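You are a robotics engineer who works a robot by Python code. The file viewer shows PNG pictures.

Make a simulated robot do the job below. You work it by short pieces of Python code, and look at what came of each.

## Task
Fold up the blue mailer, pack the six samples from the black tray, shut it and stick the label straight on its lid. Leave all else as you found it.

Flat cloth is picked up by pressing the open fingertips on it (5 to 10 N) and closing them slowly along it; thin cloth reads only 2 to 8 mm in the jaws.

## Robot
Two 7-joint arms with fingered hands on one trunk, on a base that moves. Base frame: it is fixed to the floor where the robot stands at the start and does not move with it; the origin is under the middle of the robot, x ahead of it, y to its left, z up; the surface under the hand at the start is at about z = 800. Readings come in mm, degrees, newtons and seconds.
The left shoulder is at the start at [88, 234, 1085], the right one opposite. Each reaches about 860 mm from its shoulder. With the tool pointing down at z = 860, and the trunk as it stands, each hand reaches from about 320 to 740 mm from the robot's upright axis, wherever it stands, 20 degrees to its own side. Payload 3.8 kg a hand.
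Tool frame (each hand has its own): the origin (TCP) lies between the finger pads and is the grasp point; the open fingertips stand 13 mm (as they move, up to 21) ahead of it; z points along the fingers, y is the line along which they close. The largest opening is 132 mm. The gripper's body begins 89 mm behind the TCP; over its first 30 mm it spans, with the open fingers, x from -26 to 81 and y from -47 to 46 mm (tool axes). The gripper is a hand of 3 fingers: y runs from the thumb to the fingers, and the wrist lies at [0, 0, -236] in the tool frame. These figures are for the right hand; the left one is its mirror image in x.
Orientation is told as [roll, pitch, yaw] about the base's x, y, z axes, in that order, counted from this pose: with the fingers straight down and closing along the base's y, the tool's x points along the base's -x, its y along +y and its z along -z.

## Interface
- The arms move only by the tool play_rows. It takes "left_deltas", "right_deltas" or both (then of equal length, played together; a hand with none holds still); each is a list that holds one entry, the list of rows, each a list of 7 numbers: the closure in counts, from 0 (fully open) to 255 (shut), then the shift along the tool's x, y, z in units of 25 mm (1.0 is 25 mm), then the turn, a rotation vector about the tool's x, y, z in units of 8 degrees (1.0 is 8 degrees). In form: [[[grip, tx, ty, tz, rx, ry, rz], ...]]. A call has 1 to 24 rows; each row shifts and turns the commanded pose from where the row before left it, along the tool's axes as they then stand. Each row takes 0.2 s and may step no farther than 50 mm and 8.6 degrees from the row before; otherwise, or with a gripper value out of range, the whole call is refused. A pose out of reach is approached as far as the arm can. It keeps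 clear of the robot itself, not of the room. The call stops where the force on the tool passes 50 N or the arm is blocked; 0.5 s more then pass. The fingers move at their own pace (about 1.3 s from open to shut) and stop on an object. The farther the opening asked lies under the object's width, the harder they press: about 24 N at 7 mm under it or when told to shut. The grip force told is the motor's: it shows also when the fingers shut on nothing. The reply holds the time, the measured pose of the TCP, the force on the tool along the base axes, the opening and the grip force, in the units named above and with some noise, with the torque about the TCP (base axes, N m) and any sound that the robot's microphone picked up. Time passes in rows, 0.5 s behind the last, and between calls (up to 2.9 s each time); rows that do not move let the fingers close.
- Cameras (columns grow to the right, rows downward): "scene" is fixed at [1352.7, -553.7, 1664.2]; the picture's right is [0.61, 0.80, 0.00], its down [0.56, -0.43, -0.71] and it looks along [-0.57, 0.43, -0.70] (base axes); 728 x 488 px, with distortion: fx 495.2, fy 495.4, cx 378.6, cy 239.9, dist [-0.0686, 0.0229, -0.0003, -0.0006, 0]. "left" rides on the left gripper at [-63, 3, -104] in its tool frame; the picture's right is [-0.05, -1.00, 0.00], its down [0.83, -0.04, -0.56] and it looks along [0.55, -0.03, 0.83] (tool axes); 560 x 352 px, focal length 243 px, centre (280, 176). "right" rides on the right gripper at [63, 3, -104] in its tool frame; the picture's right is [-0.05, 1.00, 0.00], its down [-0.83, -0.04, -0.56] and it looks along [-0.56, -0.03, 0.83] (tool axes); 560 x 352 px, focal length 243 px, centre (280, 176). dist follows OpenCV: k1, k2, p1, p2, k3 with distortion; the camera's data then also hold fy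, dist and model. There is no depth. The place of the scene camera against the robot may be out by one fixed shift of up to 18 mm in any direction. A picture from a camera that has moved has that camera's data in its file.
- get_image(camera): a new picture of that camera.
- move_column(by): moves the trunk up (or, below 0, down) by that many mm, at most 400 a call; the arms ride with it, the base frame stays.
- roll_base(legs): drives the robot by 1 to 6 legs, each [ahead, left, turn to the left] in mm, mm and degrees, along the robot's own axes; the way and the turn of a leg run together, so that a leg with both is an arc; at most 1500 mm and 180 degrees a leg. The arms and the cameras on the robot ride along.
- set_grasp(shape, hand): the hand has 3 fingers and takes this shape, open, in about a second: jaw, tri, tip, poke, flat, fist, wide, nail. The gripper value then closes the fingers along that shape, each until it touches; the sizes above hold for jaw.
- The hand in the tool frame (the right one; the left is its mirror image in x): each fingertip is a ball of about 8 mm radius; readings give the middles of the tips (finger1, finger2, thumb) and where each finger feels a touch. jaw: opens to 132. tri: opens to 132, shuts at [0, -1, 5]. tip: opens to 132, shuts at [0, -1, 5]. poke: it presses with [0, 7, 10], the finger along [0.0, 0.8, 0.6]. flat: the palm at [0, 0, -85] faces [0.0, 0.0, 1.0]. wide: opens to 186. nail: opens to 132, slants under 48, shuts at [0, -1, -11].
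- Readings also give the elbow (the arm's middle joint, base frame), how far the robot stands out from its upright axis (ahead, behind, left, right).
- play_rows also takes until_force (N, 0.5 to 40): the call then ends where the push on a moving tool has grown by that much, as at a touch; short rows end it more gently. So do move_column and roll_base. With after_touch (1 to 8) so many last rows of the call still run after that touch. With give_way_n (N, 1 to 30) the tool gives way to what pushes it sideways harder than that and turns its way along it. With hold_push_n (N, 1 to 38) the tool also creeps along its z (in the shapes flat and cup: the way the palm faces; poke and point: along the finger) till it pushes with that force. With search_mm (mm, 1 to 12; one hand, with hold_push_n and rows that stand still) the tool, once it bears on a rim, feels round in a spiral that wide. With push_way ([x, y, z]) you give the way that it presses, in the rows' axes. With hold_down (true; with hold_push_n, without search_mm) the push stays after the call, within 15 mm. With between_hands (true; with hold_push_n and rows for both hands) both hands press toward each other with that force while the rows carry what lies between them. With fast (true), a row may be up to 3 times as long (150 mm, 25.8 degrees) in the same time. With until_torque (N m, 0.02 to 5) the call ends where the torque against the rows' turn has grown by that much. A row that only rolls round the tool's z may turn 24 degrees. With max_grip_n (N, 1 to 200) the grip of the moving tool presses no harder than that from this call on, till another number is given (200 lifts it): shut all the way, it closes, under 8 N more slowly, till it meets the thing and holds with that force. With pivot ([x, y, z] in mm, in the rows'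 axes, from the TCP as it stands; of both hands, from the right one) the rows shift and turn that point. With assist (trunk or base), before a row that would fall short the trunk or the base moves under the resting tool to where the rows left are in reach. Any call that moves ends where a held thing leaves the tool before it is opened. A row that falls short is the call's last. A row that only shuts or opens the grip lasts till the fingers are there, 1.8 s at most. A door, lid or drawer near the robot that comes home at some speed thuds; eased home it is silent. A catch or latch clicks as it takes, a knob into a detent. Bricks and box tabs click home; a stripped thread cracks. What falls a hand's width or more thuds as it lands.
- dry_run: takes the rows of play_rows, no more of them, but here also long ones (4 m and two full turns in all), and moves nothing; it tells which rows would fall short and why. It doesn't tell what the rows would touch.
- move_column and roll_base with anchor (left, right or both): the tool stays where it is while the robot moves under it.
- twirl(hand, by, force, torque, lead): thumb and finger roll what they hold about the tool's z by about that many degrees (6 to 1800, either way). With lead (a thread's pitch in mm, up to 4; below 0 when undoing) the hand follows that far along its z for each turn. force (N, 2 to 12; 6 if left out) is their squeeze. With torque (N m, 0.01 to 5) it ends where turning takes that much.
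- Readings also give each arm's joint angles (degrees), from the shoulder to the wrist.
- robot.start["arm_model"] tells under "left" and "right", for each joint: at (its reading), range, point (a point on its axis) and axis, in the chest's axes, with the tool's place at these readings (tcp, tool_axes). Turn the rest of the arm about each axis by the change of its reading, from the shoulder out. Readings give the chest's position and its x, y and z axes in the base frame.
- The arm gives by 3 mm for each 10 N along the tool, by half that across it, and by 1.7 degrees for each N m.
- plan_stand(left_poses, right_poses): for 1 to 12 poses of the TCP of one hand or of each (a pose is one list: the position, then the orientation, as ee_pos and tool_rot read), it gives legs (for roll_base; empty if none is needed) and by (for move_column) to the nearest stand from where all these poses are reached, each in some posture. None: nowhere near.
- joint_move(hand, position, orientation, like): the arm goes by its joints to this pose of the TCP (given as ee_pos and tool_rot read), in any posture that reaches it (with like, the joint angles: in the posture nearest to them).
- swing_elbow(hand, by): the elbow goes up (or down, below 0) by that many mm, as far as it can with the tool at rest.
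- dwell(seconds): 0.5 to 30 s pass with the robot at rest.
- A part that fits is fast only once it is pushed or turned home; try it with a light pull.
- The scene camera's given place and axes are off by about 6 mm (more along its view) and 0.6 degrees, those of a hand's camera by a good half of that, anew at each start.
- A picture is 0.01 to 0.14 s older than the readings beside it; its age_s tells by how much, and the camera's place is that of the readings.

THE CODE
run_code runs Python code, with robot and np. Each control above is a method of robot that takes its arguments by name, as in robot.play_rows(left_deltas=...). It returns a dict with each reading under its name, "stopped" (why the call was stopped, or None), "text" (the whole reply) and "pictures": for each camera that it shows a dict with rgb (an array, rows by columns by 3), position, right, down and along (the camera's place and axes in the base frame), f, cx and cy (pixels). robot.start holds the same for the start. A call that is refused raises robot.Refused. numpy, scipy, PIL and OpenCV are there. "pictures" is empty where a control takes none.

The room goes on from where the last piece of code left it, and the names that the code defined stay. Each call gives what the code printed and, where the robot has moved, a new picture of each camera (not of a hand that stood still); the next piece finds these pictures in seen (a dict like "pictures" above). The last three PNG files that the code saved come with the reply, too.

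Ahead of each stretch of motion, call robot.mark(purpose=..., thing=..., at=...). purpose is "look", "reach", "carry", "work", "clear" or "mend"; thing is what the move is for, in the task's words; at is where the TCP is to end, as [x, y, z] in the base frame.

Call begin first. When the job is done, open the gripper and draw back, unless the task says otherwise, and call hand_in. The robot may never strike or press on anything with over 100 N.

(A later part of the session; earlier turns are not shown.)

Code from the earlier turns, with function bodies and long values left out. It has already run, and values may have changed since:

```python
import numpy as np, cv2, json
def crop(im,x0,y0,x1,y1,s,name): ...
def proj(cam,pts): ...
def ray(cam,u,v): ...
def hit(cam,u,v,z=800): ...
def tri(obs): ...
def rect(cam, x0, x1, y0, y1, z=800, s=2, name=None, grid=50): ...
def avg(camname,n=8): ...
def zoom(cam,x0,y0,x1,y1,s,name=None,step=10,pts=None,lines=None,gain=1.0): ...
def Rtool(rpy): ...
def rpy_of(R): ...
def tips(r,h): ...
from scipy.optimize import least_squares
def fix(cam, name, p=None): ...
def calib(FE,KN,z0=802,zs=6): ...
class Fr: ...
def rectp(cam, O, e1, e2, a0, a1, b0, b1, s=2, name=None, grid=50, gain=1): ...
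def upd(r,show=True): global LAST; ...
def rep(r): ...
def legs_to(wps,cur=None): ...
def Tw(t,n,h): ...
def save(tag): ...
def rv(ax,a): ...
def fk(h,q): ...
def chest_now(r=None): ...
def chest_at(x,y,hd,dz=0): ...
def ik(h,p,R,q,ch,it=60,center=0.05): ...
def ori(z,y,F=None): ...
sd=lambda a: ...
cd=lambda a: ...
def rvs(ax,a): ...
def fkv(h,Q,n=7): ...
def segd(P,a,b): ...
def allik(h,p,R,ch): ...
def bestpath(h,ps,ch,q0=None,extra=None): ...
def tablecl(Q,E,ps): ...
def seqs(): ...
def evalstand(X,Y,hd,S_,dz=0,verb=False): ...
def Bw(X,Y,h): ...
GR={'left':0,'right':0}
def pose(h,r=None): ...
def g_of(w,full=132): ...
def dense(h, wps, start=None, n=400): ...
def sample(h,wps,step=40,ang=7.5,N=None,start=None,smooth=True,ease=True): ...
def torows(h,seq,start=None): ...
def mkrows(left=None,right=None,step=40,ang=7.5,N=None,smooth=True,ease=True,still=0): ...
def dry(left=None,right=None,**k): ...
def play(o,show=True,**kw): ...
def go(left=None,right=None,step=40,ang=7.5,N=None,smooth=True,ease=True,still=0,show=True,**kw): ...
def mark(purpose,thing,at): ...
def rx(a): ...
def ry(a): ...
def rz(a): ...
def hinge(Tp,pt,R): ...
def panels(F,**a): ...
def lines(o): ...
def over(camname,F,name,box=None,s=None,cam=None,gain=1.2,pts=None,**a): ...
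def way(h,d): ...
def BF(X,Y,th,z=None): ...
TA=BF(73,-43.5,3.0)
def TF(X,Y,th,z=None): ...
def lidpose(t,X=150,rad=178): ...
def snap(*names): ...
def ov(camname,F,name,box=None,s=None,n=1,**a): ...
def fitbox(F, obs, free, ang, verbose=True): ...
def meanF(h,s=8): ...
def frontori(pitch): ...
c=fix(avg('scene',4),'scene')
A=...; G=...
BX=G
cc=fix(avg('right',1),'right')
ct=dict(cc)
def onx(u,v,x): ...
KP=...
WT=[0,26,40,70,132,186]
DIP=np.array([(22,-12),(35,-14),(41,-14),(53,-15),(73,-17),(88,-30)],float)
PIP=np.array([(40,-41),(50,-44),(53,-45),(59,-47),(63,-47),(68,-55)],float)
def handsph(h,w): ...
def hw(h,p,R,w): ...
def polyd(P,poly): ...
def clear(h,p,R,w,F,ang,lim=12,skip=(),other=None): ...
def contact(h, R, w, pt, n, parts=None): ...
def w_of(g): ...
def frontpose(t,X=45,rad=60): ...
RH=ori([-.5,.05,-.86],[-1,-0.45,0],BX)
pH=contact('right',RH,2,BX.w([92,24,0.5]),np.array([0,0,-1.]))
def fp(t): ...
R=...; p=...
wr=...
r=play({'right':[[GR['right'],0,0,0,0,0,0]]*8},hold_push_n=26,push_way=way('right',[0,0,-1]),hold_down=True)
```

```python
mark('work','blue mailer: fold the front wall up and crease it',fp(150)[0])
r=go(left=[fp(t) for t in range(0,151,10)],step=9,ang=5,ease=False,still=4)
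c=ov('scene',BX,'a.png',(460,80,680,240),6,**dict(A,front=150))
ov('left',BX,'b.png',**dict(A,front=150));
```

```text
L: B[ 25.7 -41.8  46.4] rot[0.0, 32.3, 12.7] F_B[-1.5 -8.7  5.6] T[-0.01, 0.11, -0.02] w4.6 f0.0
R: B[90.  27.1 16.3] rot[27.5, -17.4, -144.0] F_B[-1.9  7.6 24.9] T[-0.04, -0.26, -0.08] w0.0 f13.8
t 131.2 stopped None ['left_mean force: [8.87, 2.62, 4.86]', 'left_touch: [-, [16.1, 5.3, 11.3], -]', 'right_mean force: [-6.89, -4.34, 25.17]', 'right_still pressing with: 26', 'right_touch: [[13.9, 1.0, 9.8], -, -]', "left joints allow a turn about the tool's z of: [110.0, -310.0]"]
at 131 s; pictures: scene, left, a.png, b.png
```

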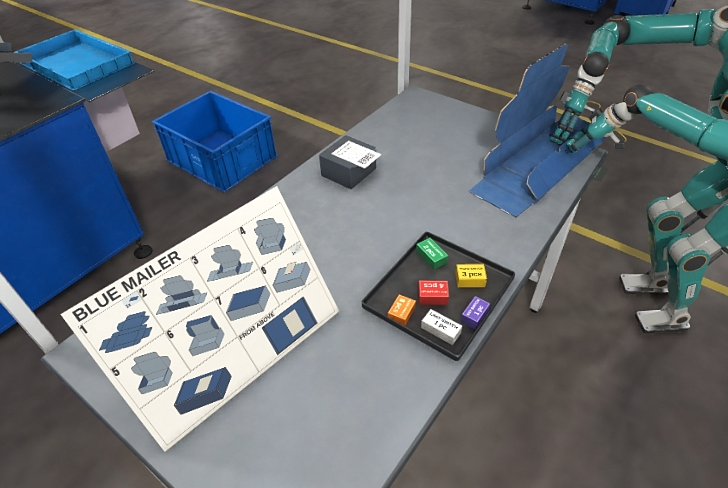

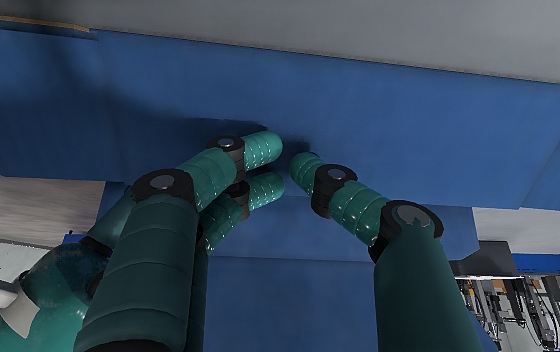

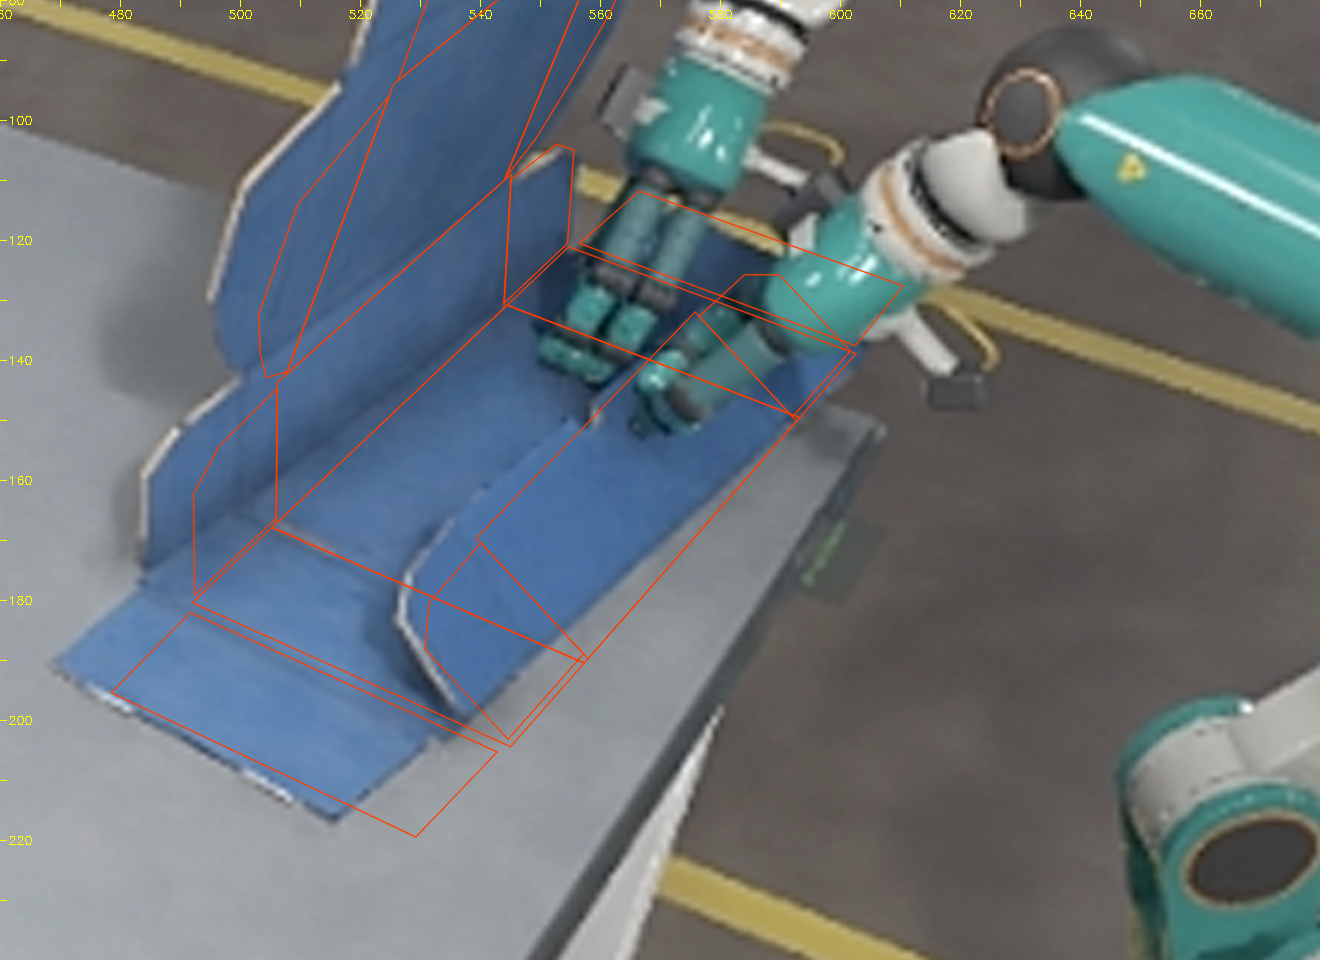

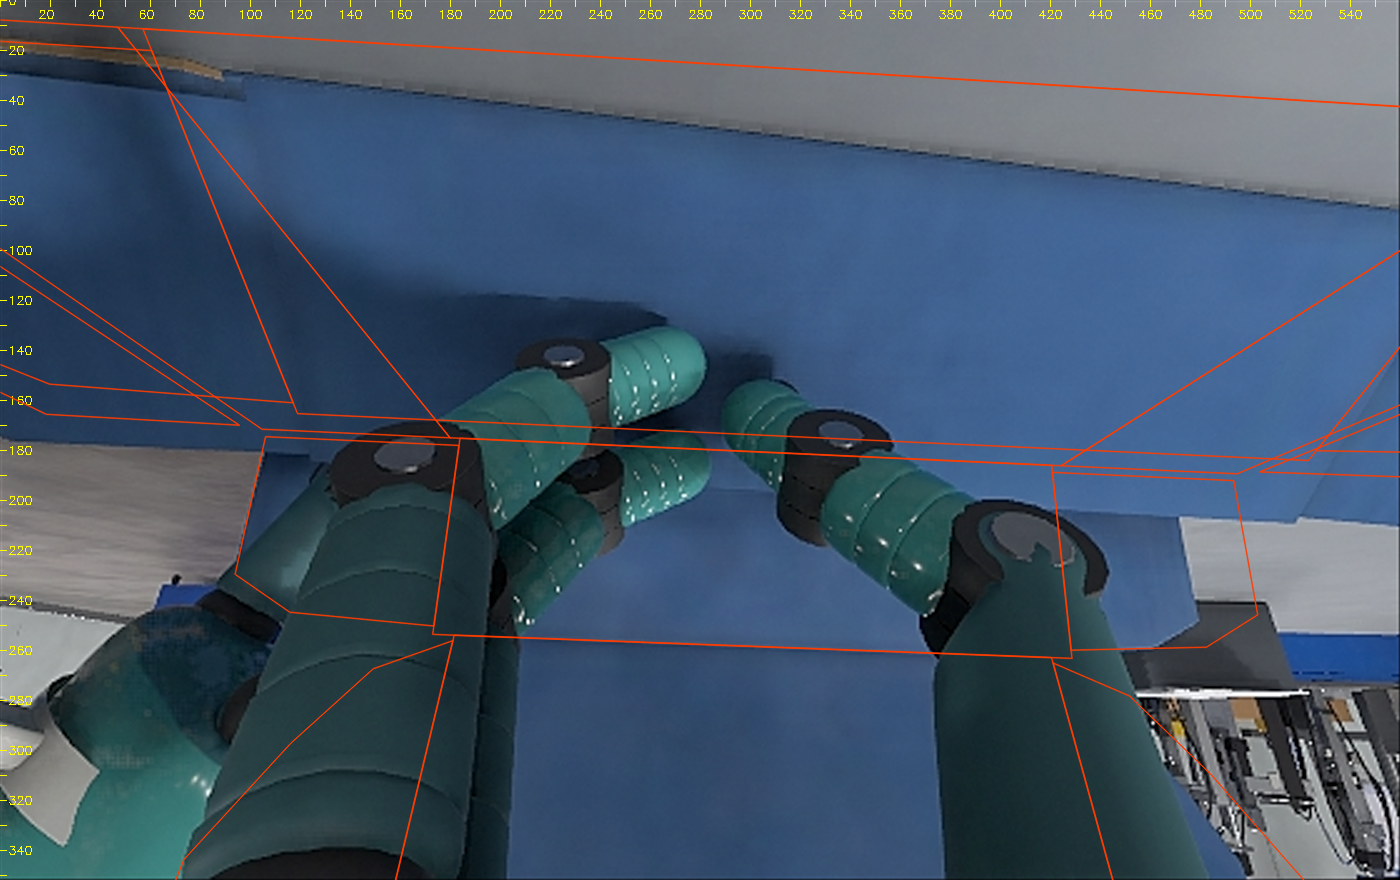

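```python
c=fix(avg('scene',4),'scene');cl=fix(avg('left',2),'left')
G,A2=fitbox(BX,[(c,'inL',1,516,216.6),(c,'inL',2,468.5,190.8),(c,'efL',1,537.5,199.7),(c,'efL',2,526.6,183.7),(c,'front',1,535.3,166.7),(c,'ebL',1,483.7,175.5),(c,'ebL',4,500.3,143),(c,'dustL',4,500.7,110.3),(c,'base',1,593,150.5)],['X','Y','th','front','back','lid','efL'],dict(A,front=132))
over('scene',G,'a.png',(460,80,680,240),6,cam=c,**A2)
over('left',G,'b.png',cam=cl,**A2)
print(G.l(pose('left')[0]),G.l(pose('right')[0]))
```

```text
{'X': np.float64(-7.1), 'Y': np.float64(8.4), 'th': np.float64(-4.7), 'front': np.float64(140.1), 'back': np.float64(79.7), 'lid': np.float64(17.3), 'efL': np.float64(-9.0)} res [-0.   0.1  0.2 -0.  -0.1  0.5 -0.1 -0.7 -0.3 -0.3  1.1  0.2  0.3 -0.8 -0.1  0.2 -1.1  1.3]
[ 36.8 -47.3  46.4] [95.3 26.6 16.3]
at 131 s; pictures: a.png, b.png
```

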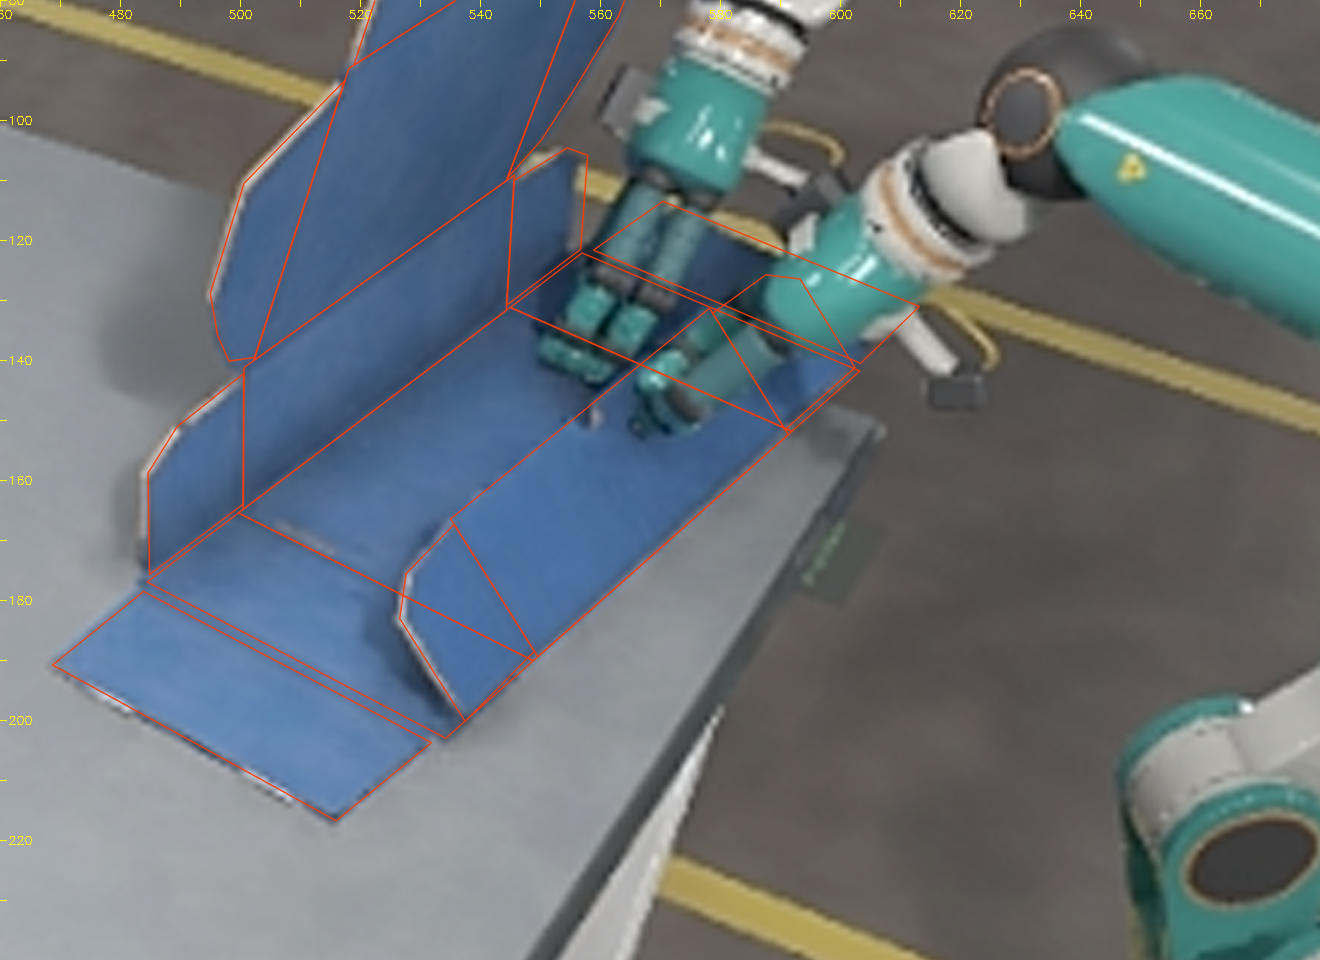

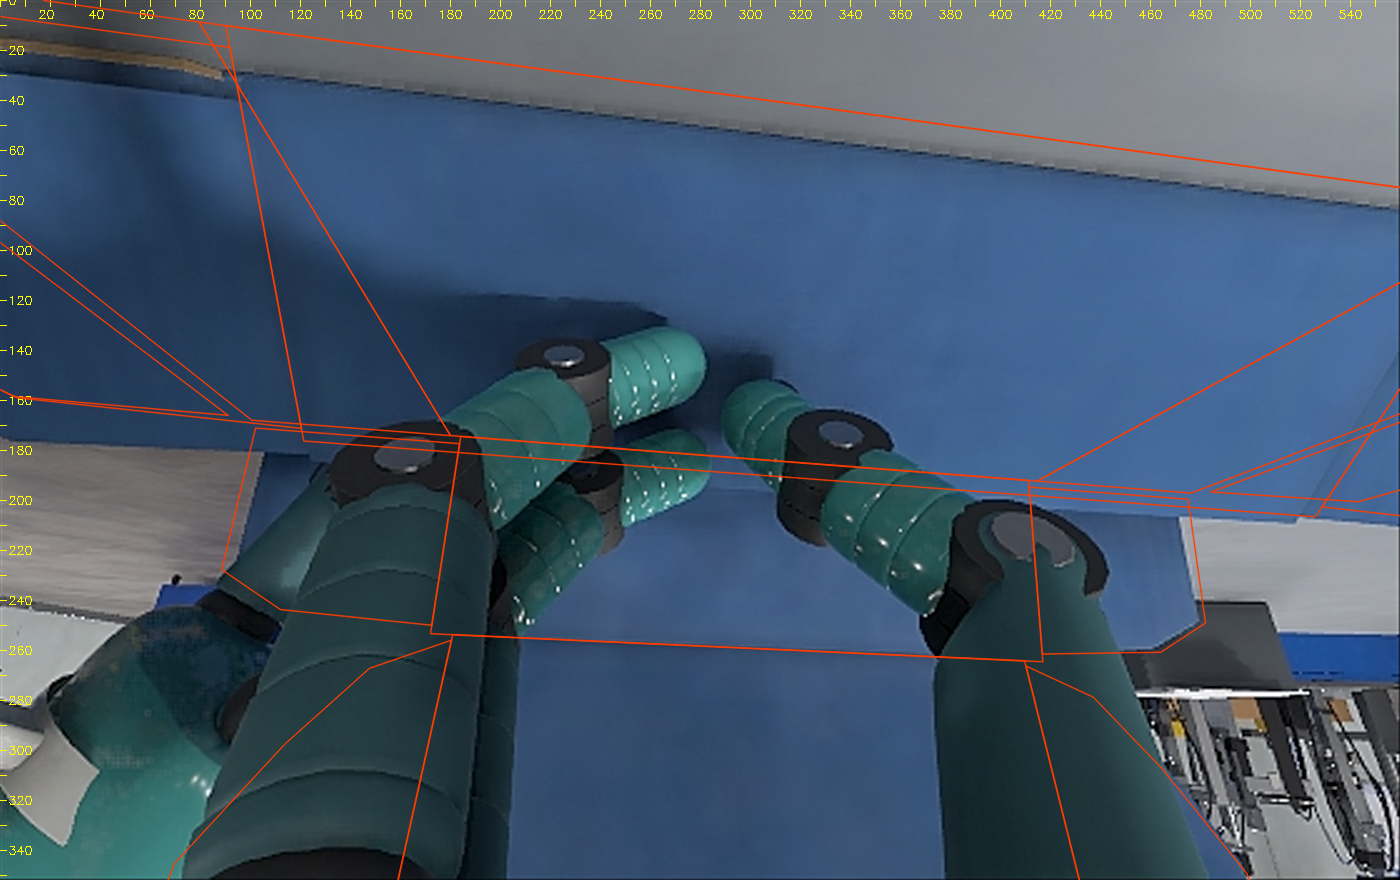

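```python
BX=G;B=BX;A=A2
p,R=pose('left')
r=go(left=[(p+BX.v([0,1,-11]),R)],step=3,ease=False,until_force=10)
c=ov('scene',BX,'a.png',(460,80,680,240),6,**dict(A,front=150))
ov('left',BX,'b.png',**dict(A,front=150));
```

```text
L: B[ 33.9 -47.1  47.4] rot[-0.6, 32.7, 12.7] F_B[-2.9 -6.6  5.6] T[0.04, 0.09, 0.01] w3.4 f0.0
R: B[95.1 26.5 16.2] rot[27.5, -17.3, -144.0] F_B[-2.6  7.1 25.3] T[-0.03, -0.27, -0.05] w0.0 f13.7
t 132.8 stopped stopped in row 4 (left hand): the force on the tool changed by as much as was asked; the commanded pose now lies on the row's line, as far along as the tool got ['left_touch: [-, [16.1, 10.2, 15.5], -]', 'right_still pressing with: 26', 'right_touch: [[13.9, 1.2, 10.2], -, -]', "left joints allow a turn about the tool's z of: [110.0, -310.0]", "stopped in row 4 (left hand): the force on the tool changed by as much as was asked; the commanded pose now lies on the row's line, as far along as the tool got"]
at 133 s; pictures: scene, left, a.png, b.png
```

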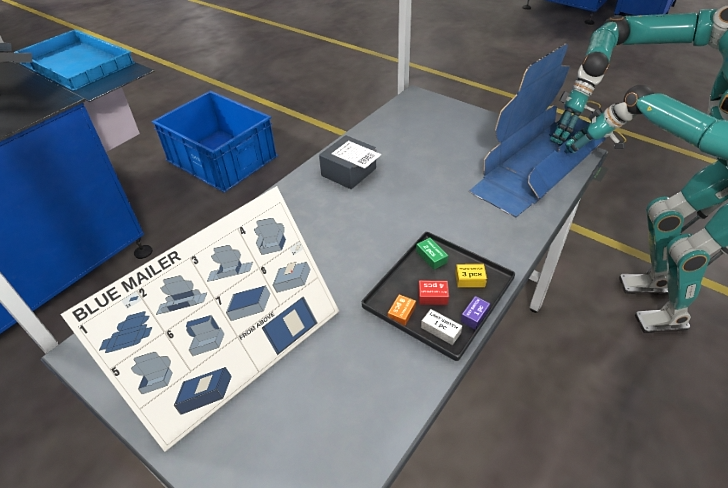

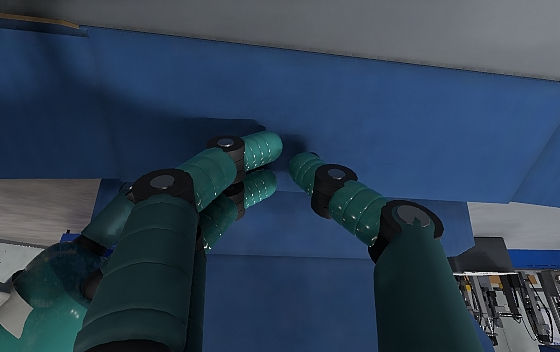

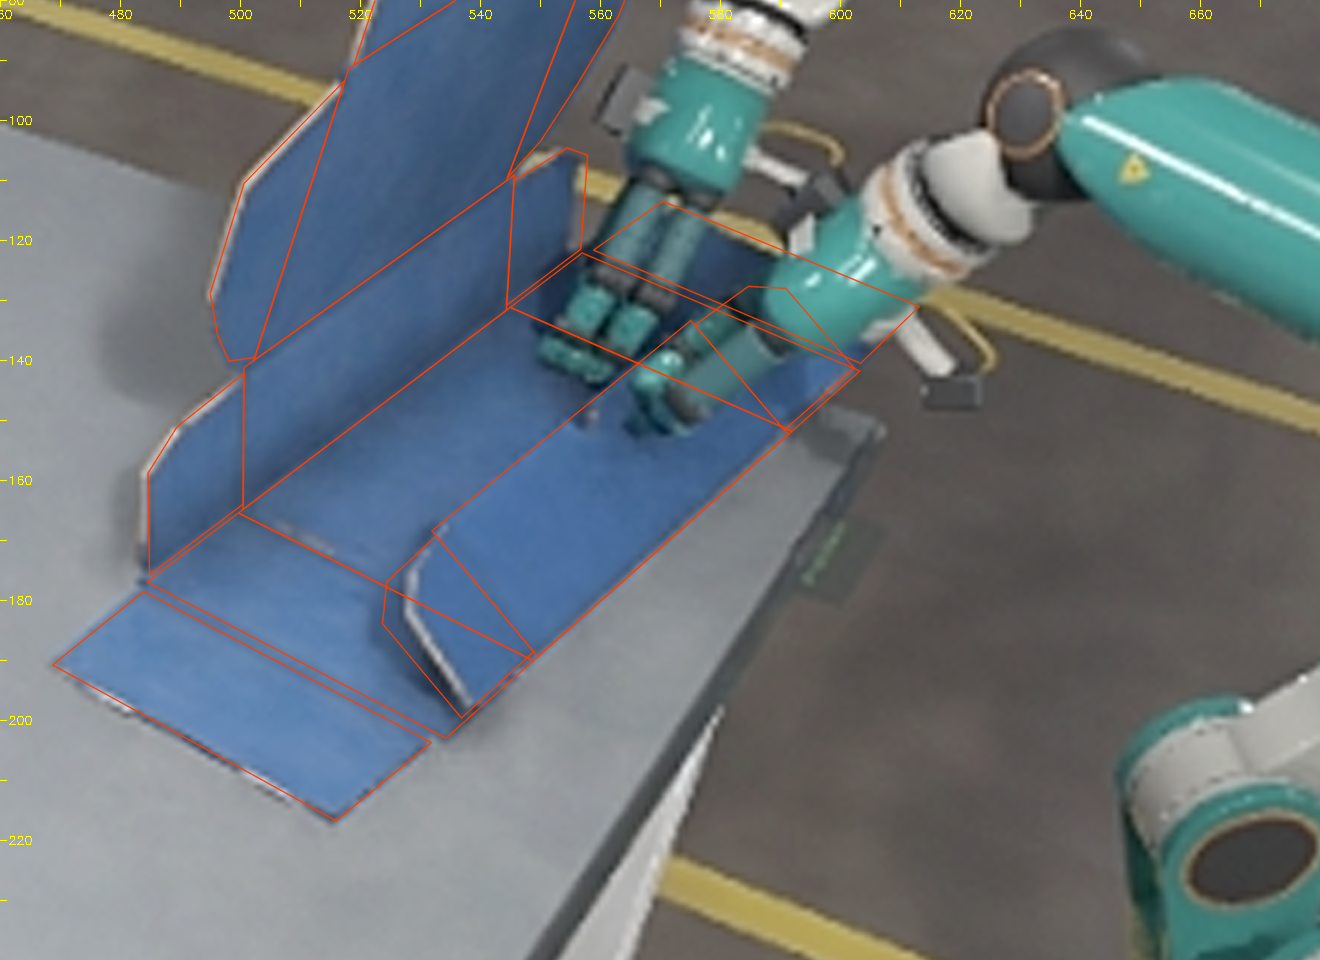

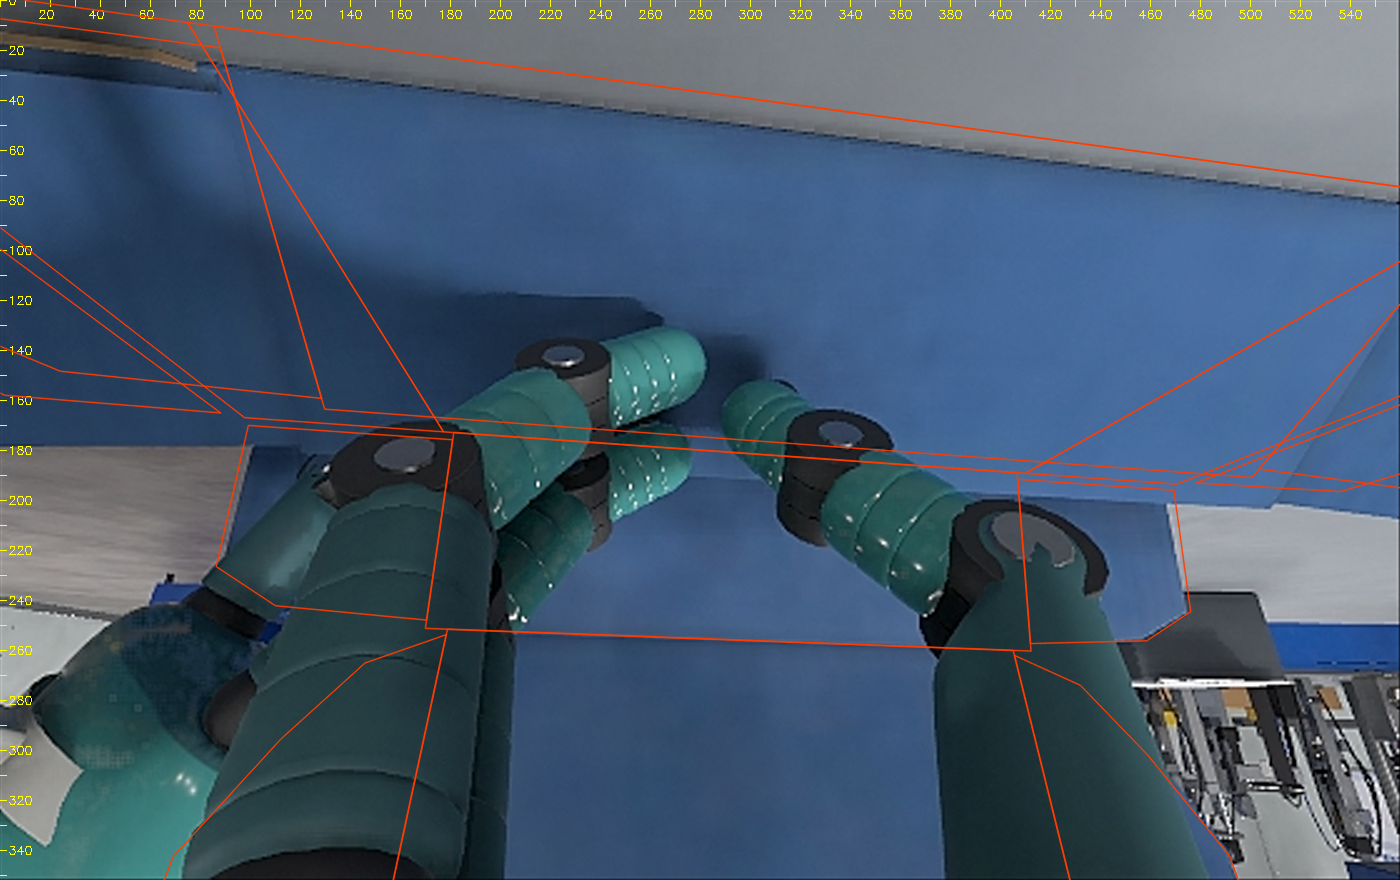

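```python
def fp2(t,X=35): 
    p,R=frontpose(t,X,58); return p,ori([0,cd(50),-sd(50)],[1,0,0],BX)
w=[(BX.w([34,-66,58]),fp2(0)[1]),(BX.w([30,-95,68]),fp2(0)[1]),(BX.w([25,-135,85]),fp2(0)[1])]
mark('clear','blue mailer: let the front wall stand',w[-1][0])
r=go(left=w,step=14,ease=False,still=3)
c=ov('scene',BX,'a.png',(460,80,680,240),6,**dict(A,front=80,efL=0))
ov('left',BX,'b.png',**dict(A,front=80,efL=0));
ov('right',BX,'c.png',**dict(A,front=80,efL=0));
```

```text
L: B[  27.7 -129.6   82.3] rot[0.5, 39.4, 8.0] F_B[ 0.4 -0.8 -0.6] T[-0.03, -0.01, -0.01] w4.0 f0.0
R: B[95.2 26.4 16.2] rot[27.5, -17.2, -143.9] F_B[-3.5  6.3 26.3] T[0.01, -0.25, -0.02] w0.0 f14.1
t 135.7 stopped None ['left_mean force: [0.17, 0.04, 0.0]', 'right_mean force: [-5.46, -3.36, 25.38]', 'right_still pressing with: 26', 'right_touch: [[14.1, 0.7, 9.8], -, -]', "left joints allow a turn about the tool's z of: [100.0, -240.0]"]
at 136 s; pictures: scene, left, a.png, b.png, c.png
```

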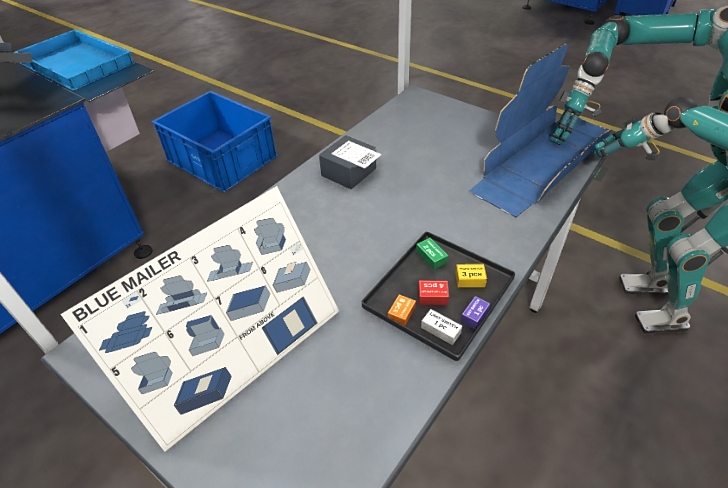

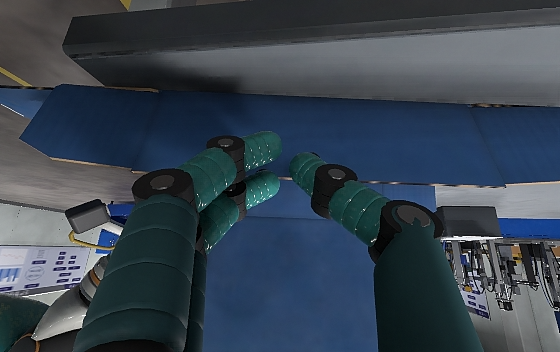

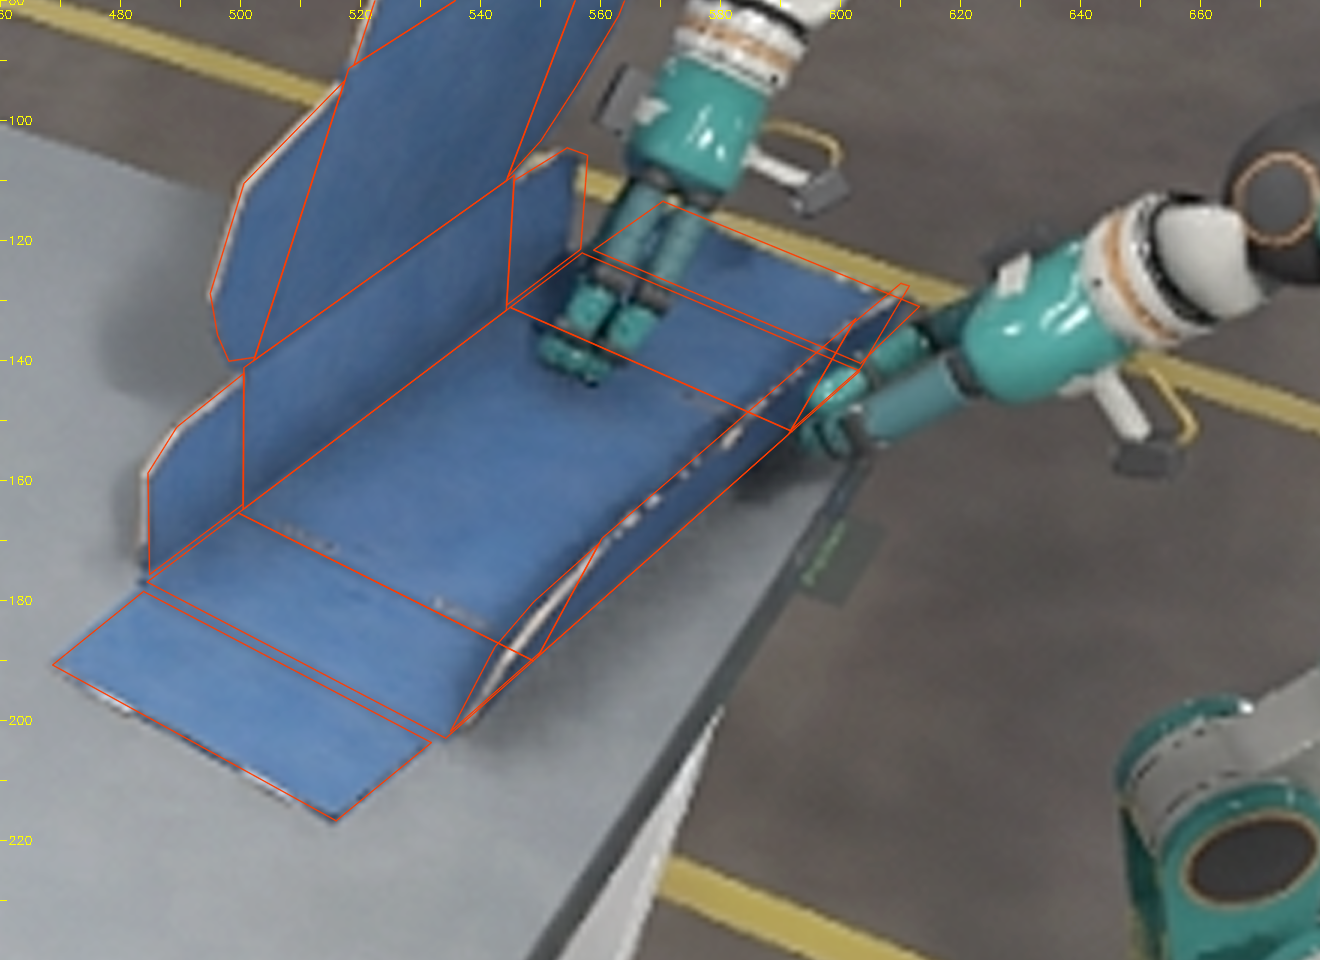

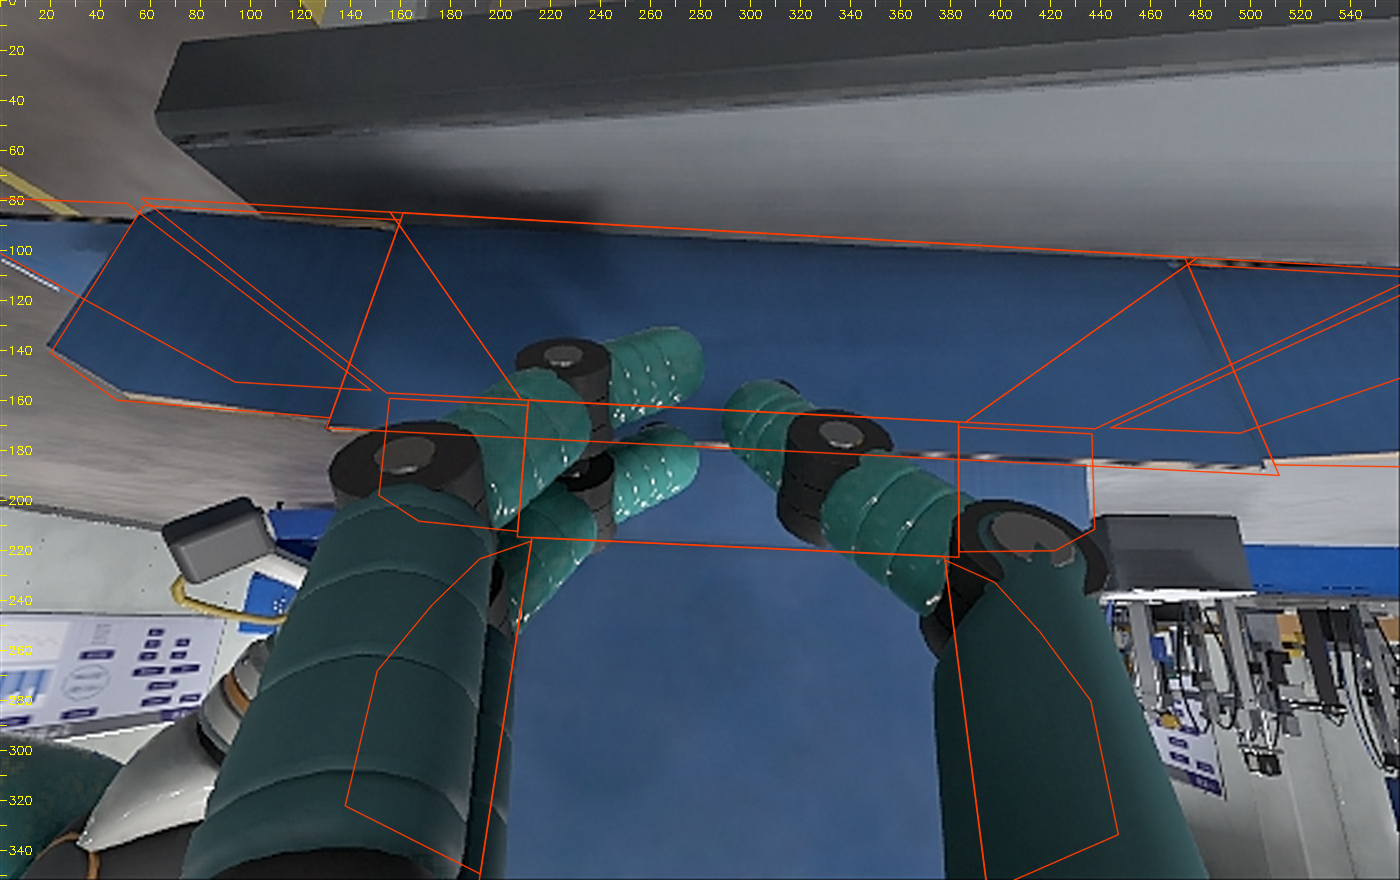

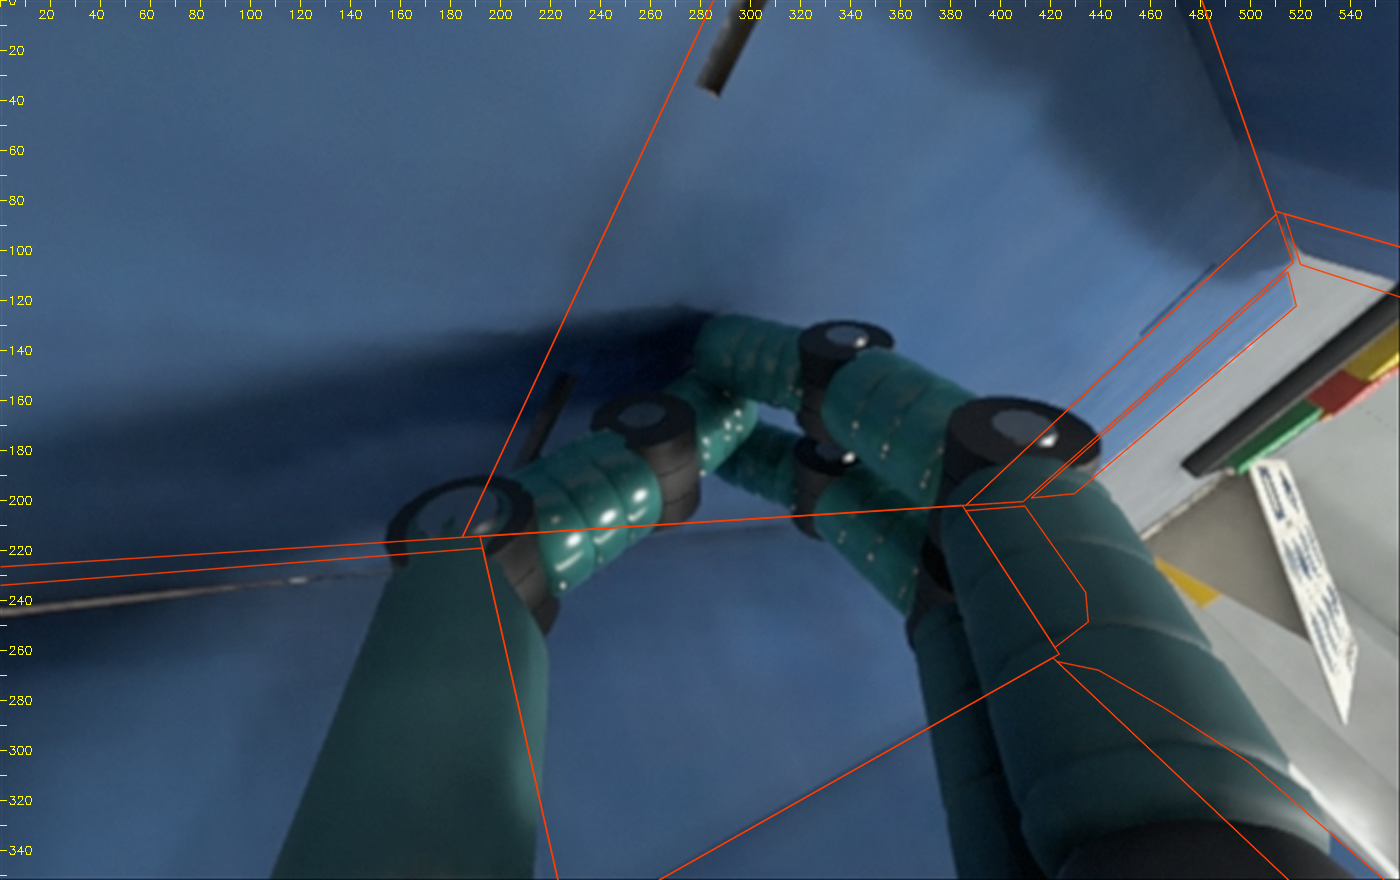

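```python
_pan=panels
def panels2(F,**a):
    o=_pan(F,**a); o['slots']=F.w([[119,-58,0],[119,-29,0],[119,29,0],[119,58,0],[-119,58,0],[-119,29,0],[-119,-29,0],[-119,-58,0]]); return o
def fitbox(F,obs,free,ang,verbose=True):
    def un(x):
        a=dict(ang);d={'X':0,'Y':0,'th':0}
        for k,v in zip(free,x): (d if k in d else a)[k]=float(v)
        return Fr(*F.w([d['X'],d['Y'],0])[:2],F.th+d['th'],F.o[2]),a
    def res(x):
        G,a=un(x);P=panels2(G,**a);o=[]
        for c,n,i,u,v in obs:
            dist=np.linalg.norm(P[n][i]-c['position']);sig=np.hypot(0.6,1.5*c['f']/dist)
            o.append((proj(c,P[n][i])[0]-[u,v])/sig)
        return np.concatenate(o)
    s=least_squares(res,[ang.get(k,0.) for k in free],loss='soft_l1');G,a=un(s.x)
    if verbose: print({k:round(float(v),1) for k,v in zip(free,s.x)},'res',s.fun)
    return G,a
c=fix(avg('scene',4),'scene');cl=fix(avg('left',2),'left');cr=fix(avg('right',2),'right')
G,A=fitbox(BX,[(c,'inL',1,516,216.6),(c,'inL',2,468.5,190.8),(c,'efL',1,537.7,200.3),(c,'ebL',1,483.7,175.5),(c,'ebL',4,500.3,143),(c,'dustL',4,500.7,110.3),(c,'ebR',2,556,107),(c,'front',1,560,170.5),
 (cr,'slots',1,283,37),(cr,'slots',2,227,151),(cl,'front',2,130.5,170),(cl,'front',1,505.5,187),(cl,'efR',2,18.5,138),(cl,'efR',3,50,157)],['X','Y','th','front','back','lid','efL','efR','ebR'],dict(A,front=80,efL=0))
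BX=G;B=BX;print(TA.l(BX.o),BX.th-TA.th)
down=np.array([0,0,-1.])
RL=ori([-.12,.14,-1],[1,0,0],BX);pL=contact('left',RL,2,BX.w([-45,-2,0.5]),down)
wl=[(BX.w([15,-105,125]),ori([-.05,.55,-1],[1,0,0],BX),g_of(2)),(BX.w([-15,-35,105]),ori([-.1,.22,-1],[1,0,0],BX)),(pL+[0,0,40],RL),(pL+[0,0,5],RL)]
for p,R,g in sample('left',wl): print(BX.l(p),clear('left',p,R,2,BX,A,other=('right',)+pose('right')+(0,)))
dry(left=wl)
RE=ori([-cd(35),0,-sd(35)],[-1,0,1],BX)
def earpose(h,s,e,psi,wall,R,rad=58,zc=28,w=2):
    # s: +1 right side, -1 left; e: +1 back, -1 front
    up=np.array([0,e*cd(wall),sd(wall)]);inn=np.array([0,-e*sd(wall),cd(wall)]);ex=np.array([s,0,0.])
    d=cd(psi)*ex+sd(psi)*inn;n=-sd(psi)*ex+cd(psi)*inn
    pt=np.array([s*122,e*81,-1.5])+rad*d-1.5*n;pt=pt+up*(zc-pt[2])/up[2]
    return contact(h,R,w,BX.w(pt),BX.v(n)),R
for e,nm,wn in((1,'ebR','back'),(-1,'efR','front')):
  for psi in(0,30,60,90,120,135,150):
    wall=np.interp(psi,[0,60,120],[84,86,78]);p,R=earpose('right',1,e,psi,wall,RE)
    print(nm,psi,BX.l(p),clear('right',p,R,2,BX,dict(A,**{nm:psi,wn:wall},**({'ebR':80} if e<0 else {})),lim=8,other=('left',pL,RL,2)))
```

```text
{'X': 0.4, 'Y': 6.0, 'th': 1.1, 'front': 77.3, 'back': 83.2, 'lid': 13.4, 'efL': -5.7, 'efR': -5.1, 'ebR': 0.7} res [ 0.1 -0.5 -0.3 -0.  -0.8  3.1  0.4  0.   0.3 -1.  -0.1  0.2  0.3 -2.5  0.6 -1.3  0.3 -0.1 -0.3  1.8  0.4  1.1  1.1  1.   0.2  0.2 -2.2  0.5]
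[ 27.8 -19.5   0.5] -7.2008292232021915
[  22.8 -128.8   99.8] []
[  16.3 -108.9  124.3] []
[  6.7 -82.4 121.9] []
[ -6.6 -51.  112.1] []
[-23.  -23.7  98.2] []
[-45.2   1.5  73.3] []
[-49.7   6.1  41.4] []
[-49.7   6.1  23.4] ['base:f1nail:6', 'table:f1nail:8']
8 rows: every row is in reach
left fingertips at the last pose, as now bent (base frame): [[707.0, 510.0, 815.0], [684.0, 506.0, 819.0], [699.0, 488.0, 821.0]]
ebR 0 [189.6 105.6  22.7] ['ebR:f12:-3']
ebR 30 [187.4  74.1  25.3] ['ebR:f10:0', 'outR:th1:6', 'inR:th2:4']
ebR 60 [169.   49.6  27.1] ['ebR:f1nail:-0', 'outR:th2:6', 'inR:th4:6']
ebR 90 [140.6  26.6  27.4] ['ebR:f10:0', 'outR:th2:6']
ebR 120 [111.3  18.9  28.6] ['ebR:f2nail:-0', 'outR:th2:7']
ebR 135 [98.4 27.1 28.7] ['base:th2:8', 'ebR:f2nail:-0', 'outR:th4:8']
ebR 150 [87.9 38.5 28.4] ['base:th2:7', 'ebR:f2nail:-0', 'outR:th4:8']
efR 0 [ 189.6 -105.6   22.7] ['efR:f22:-3']
efR 30 [187.4 -74.1  25.3] ['efR:f20:-0', 'outR:th1:6', 'inR:th2:4']
efR 60 [169.  -49.6  27.1] ['efR:f2nail:-0', 'outR:th2:6', 'inR:th4:6']
efR 90 [140.6 -26.6  27.4] ['efR:f10:0', 'outR:th2:6']
efR 120 [111.3 -18.9  28.6] ['efR:f1nail:-0', 'outR:th2:7']
efR 135 [ 98.4 -27.1  28.7] ['base:th2:8', 'efR:f1nail:-0', 'outR:th4:8']
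efR 150 [ 87.9 -38.5  28.4] ['base:th2:7', 'efR:f1nail:0', 'outR:th4:8']
at 136 s; pictures: scene
```

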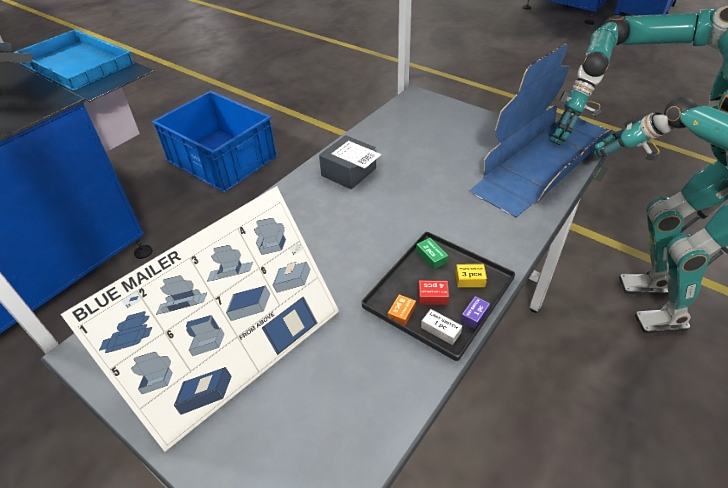

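```python
mark('reach','blue mailer: hold its base down',pL)
r=go(left=wl,step=35,show=False);assert not r['stopped']
r=play({'left':[[GR['left'],0,0,0,0,0,0]]*7},hold_push_n=22,push_way=way('left',[0,0,-1]),hold_down=True)
p,R=pose('right')
wr=[(p+BX.v([12,0,24]),R),(BX.w([175,25,48]),ori([-.7,0,-.7],[-1,-.1,1],BX)),(BX.w([228,70,36]),RE),(BX.w([222,116,30]),RE),(BX.w([192,116,27]),RE)]
for p,R,g in sample('right',wr,step=30): print(BX.l(p),clear('right',p,R,2,BX,A))
sw=[earpose('right',1,1,psi,np.interp(psi,[0,60,120],[84,86,78]),RE,zc=30) for psi in range(0,151,15)]
dry(right=wr+sw);
```

```text
L: B[-49.7   5.8  14.1] rot[-7.0, 8.0, 9.4] F_B[ 4.  -2.2 22.8] T[0.0, -0.3, 0.1] w0.4 f24.2
R: B[95.5 19.  15.4] rot[27.6, -17.5, -144.1] F_B[-4.8  8.3 25.1] T[-0.05, -0.26, -0.06] w0.0 f14.5
t 139.5 stopped None ['left_mean force: [1.38, 2.49, 13.25]', 'left_still pressing with: 22', 'left_touch: [[-12.8, -1.9, 7.8], -, -]', 'right_mean force: [-6.33, -4.68, 24.87]', 'right_still pressing with: 26', 'right_touch: [[13.9, 1.8, 11.1], -, -]', "left joints allow a turn about the tool's z of: [70.0, -270.0]"]
[100.8  18.8  29.1] ['base:thnail:12']
[113.7  19.4  41.3] []
[127.3  20.5  44.4] []
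[141.8  21.8  46.5] []
[157.5  23.3  47.6] []
[174.6  25.   48. ] []
[199.1  35.4  45.1] []
[223.   56.5  39.1] []
[227.1  80.2  34.5] ['ebR:f2nail:11']
[223.3 111.7  31.1] ['ebR:f10:12']
[208.3 116.8  28.1] ['ebR:f12:8']
[192. 116.  27.] ['ebR:f12:6']
15 rows: every row is in reach
right fingertips at the last pose, as now bent (base frame): [[658.0, 630.0, 814.0], [635.0, 625.0, 813.0], [646.0, 632.0, 811.0]]
at 140 s; pictures: scene, left
```

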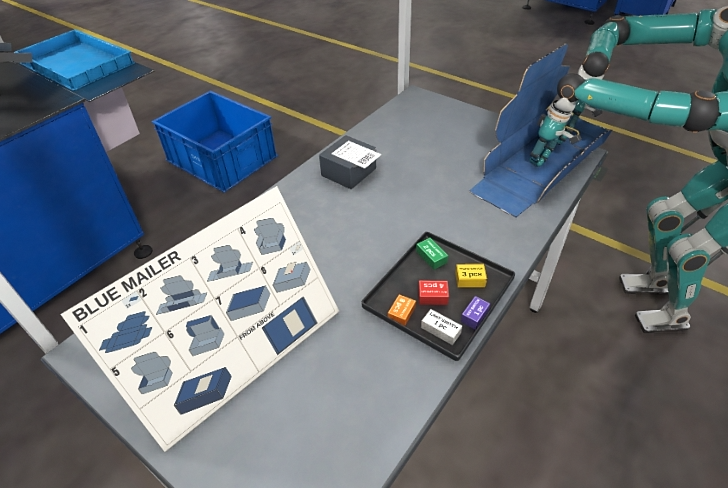

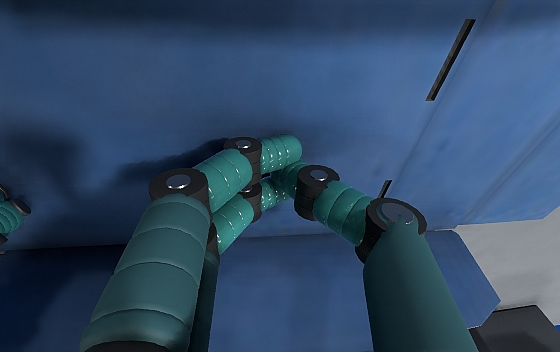

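```python
def lift(h,d,g=None,N=3):
    p,R=pose(h)
    if g is not None: GR[h]=g
    r=go(**{h:[(p+d,R)]},N=N,ease=False,show=False)
    if r['stopped']: print('lift:',r['stopped'])
    return r
mark('reach','blue mailer: rear right ear',wr[-1][0])
lift('right',BX.v([14,3,36]),g_of(4));print(BX.l(pose('right')[0]))
r=go(right=wr[1:],step=28,show=False);assert not r['stopped']
mark('work','blue mailer: fold the rear right ear in',sw[-1][0])
r=go(right=sw,step=12,ease=False,still=3)
c=ov('scene',BX,'a.png',(500,80,640,190),9,**dict(A,ebR=145))
ov('right',BX,'b.png',**dict(A,ebR=145));
```

```text
[111.4  19.   35.6]
L: B[-50.1   6.1  13.8] rot[-7.0, 7.9, 9.4] F_B[ 3.  -3.  21.8] T[-0.01, -0.3, 0.04] w0.4 f23.9
R: B[89.2 39.6 30.2] rot[55.2, -0.3, -170.7] F_B[ 0.5 -0.7  0.3] T[-0.02, 0.0, 0.01] w4.7 f0.1
t 147.4 stopped None ['left_mean force: [2.84, 3.15, 21.41]', 'left_still pressing with: 22', 'left_touch: [[-11.6, -2.2, 5.6], -, -]', 'right_mean force: [-0.02, 0.31, 0.24]', 'right_touch: [-, [-16.4, 9.2, 14.1], -]', "right joints allow a turn about the tool's z of: [230.0, -350.0]"]
at 147 s; pictures: scene, right, a.png, b.png
```

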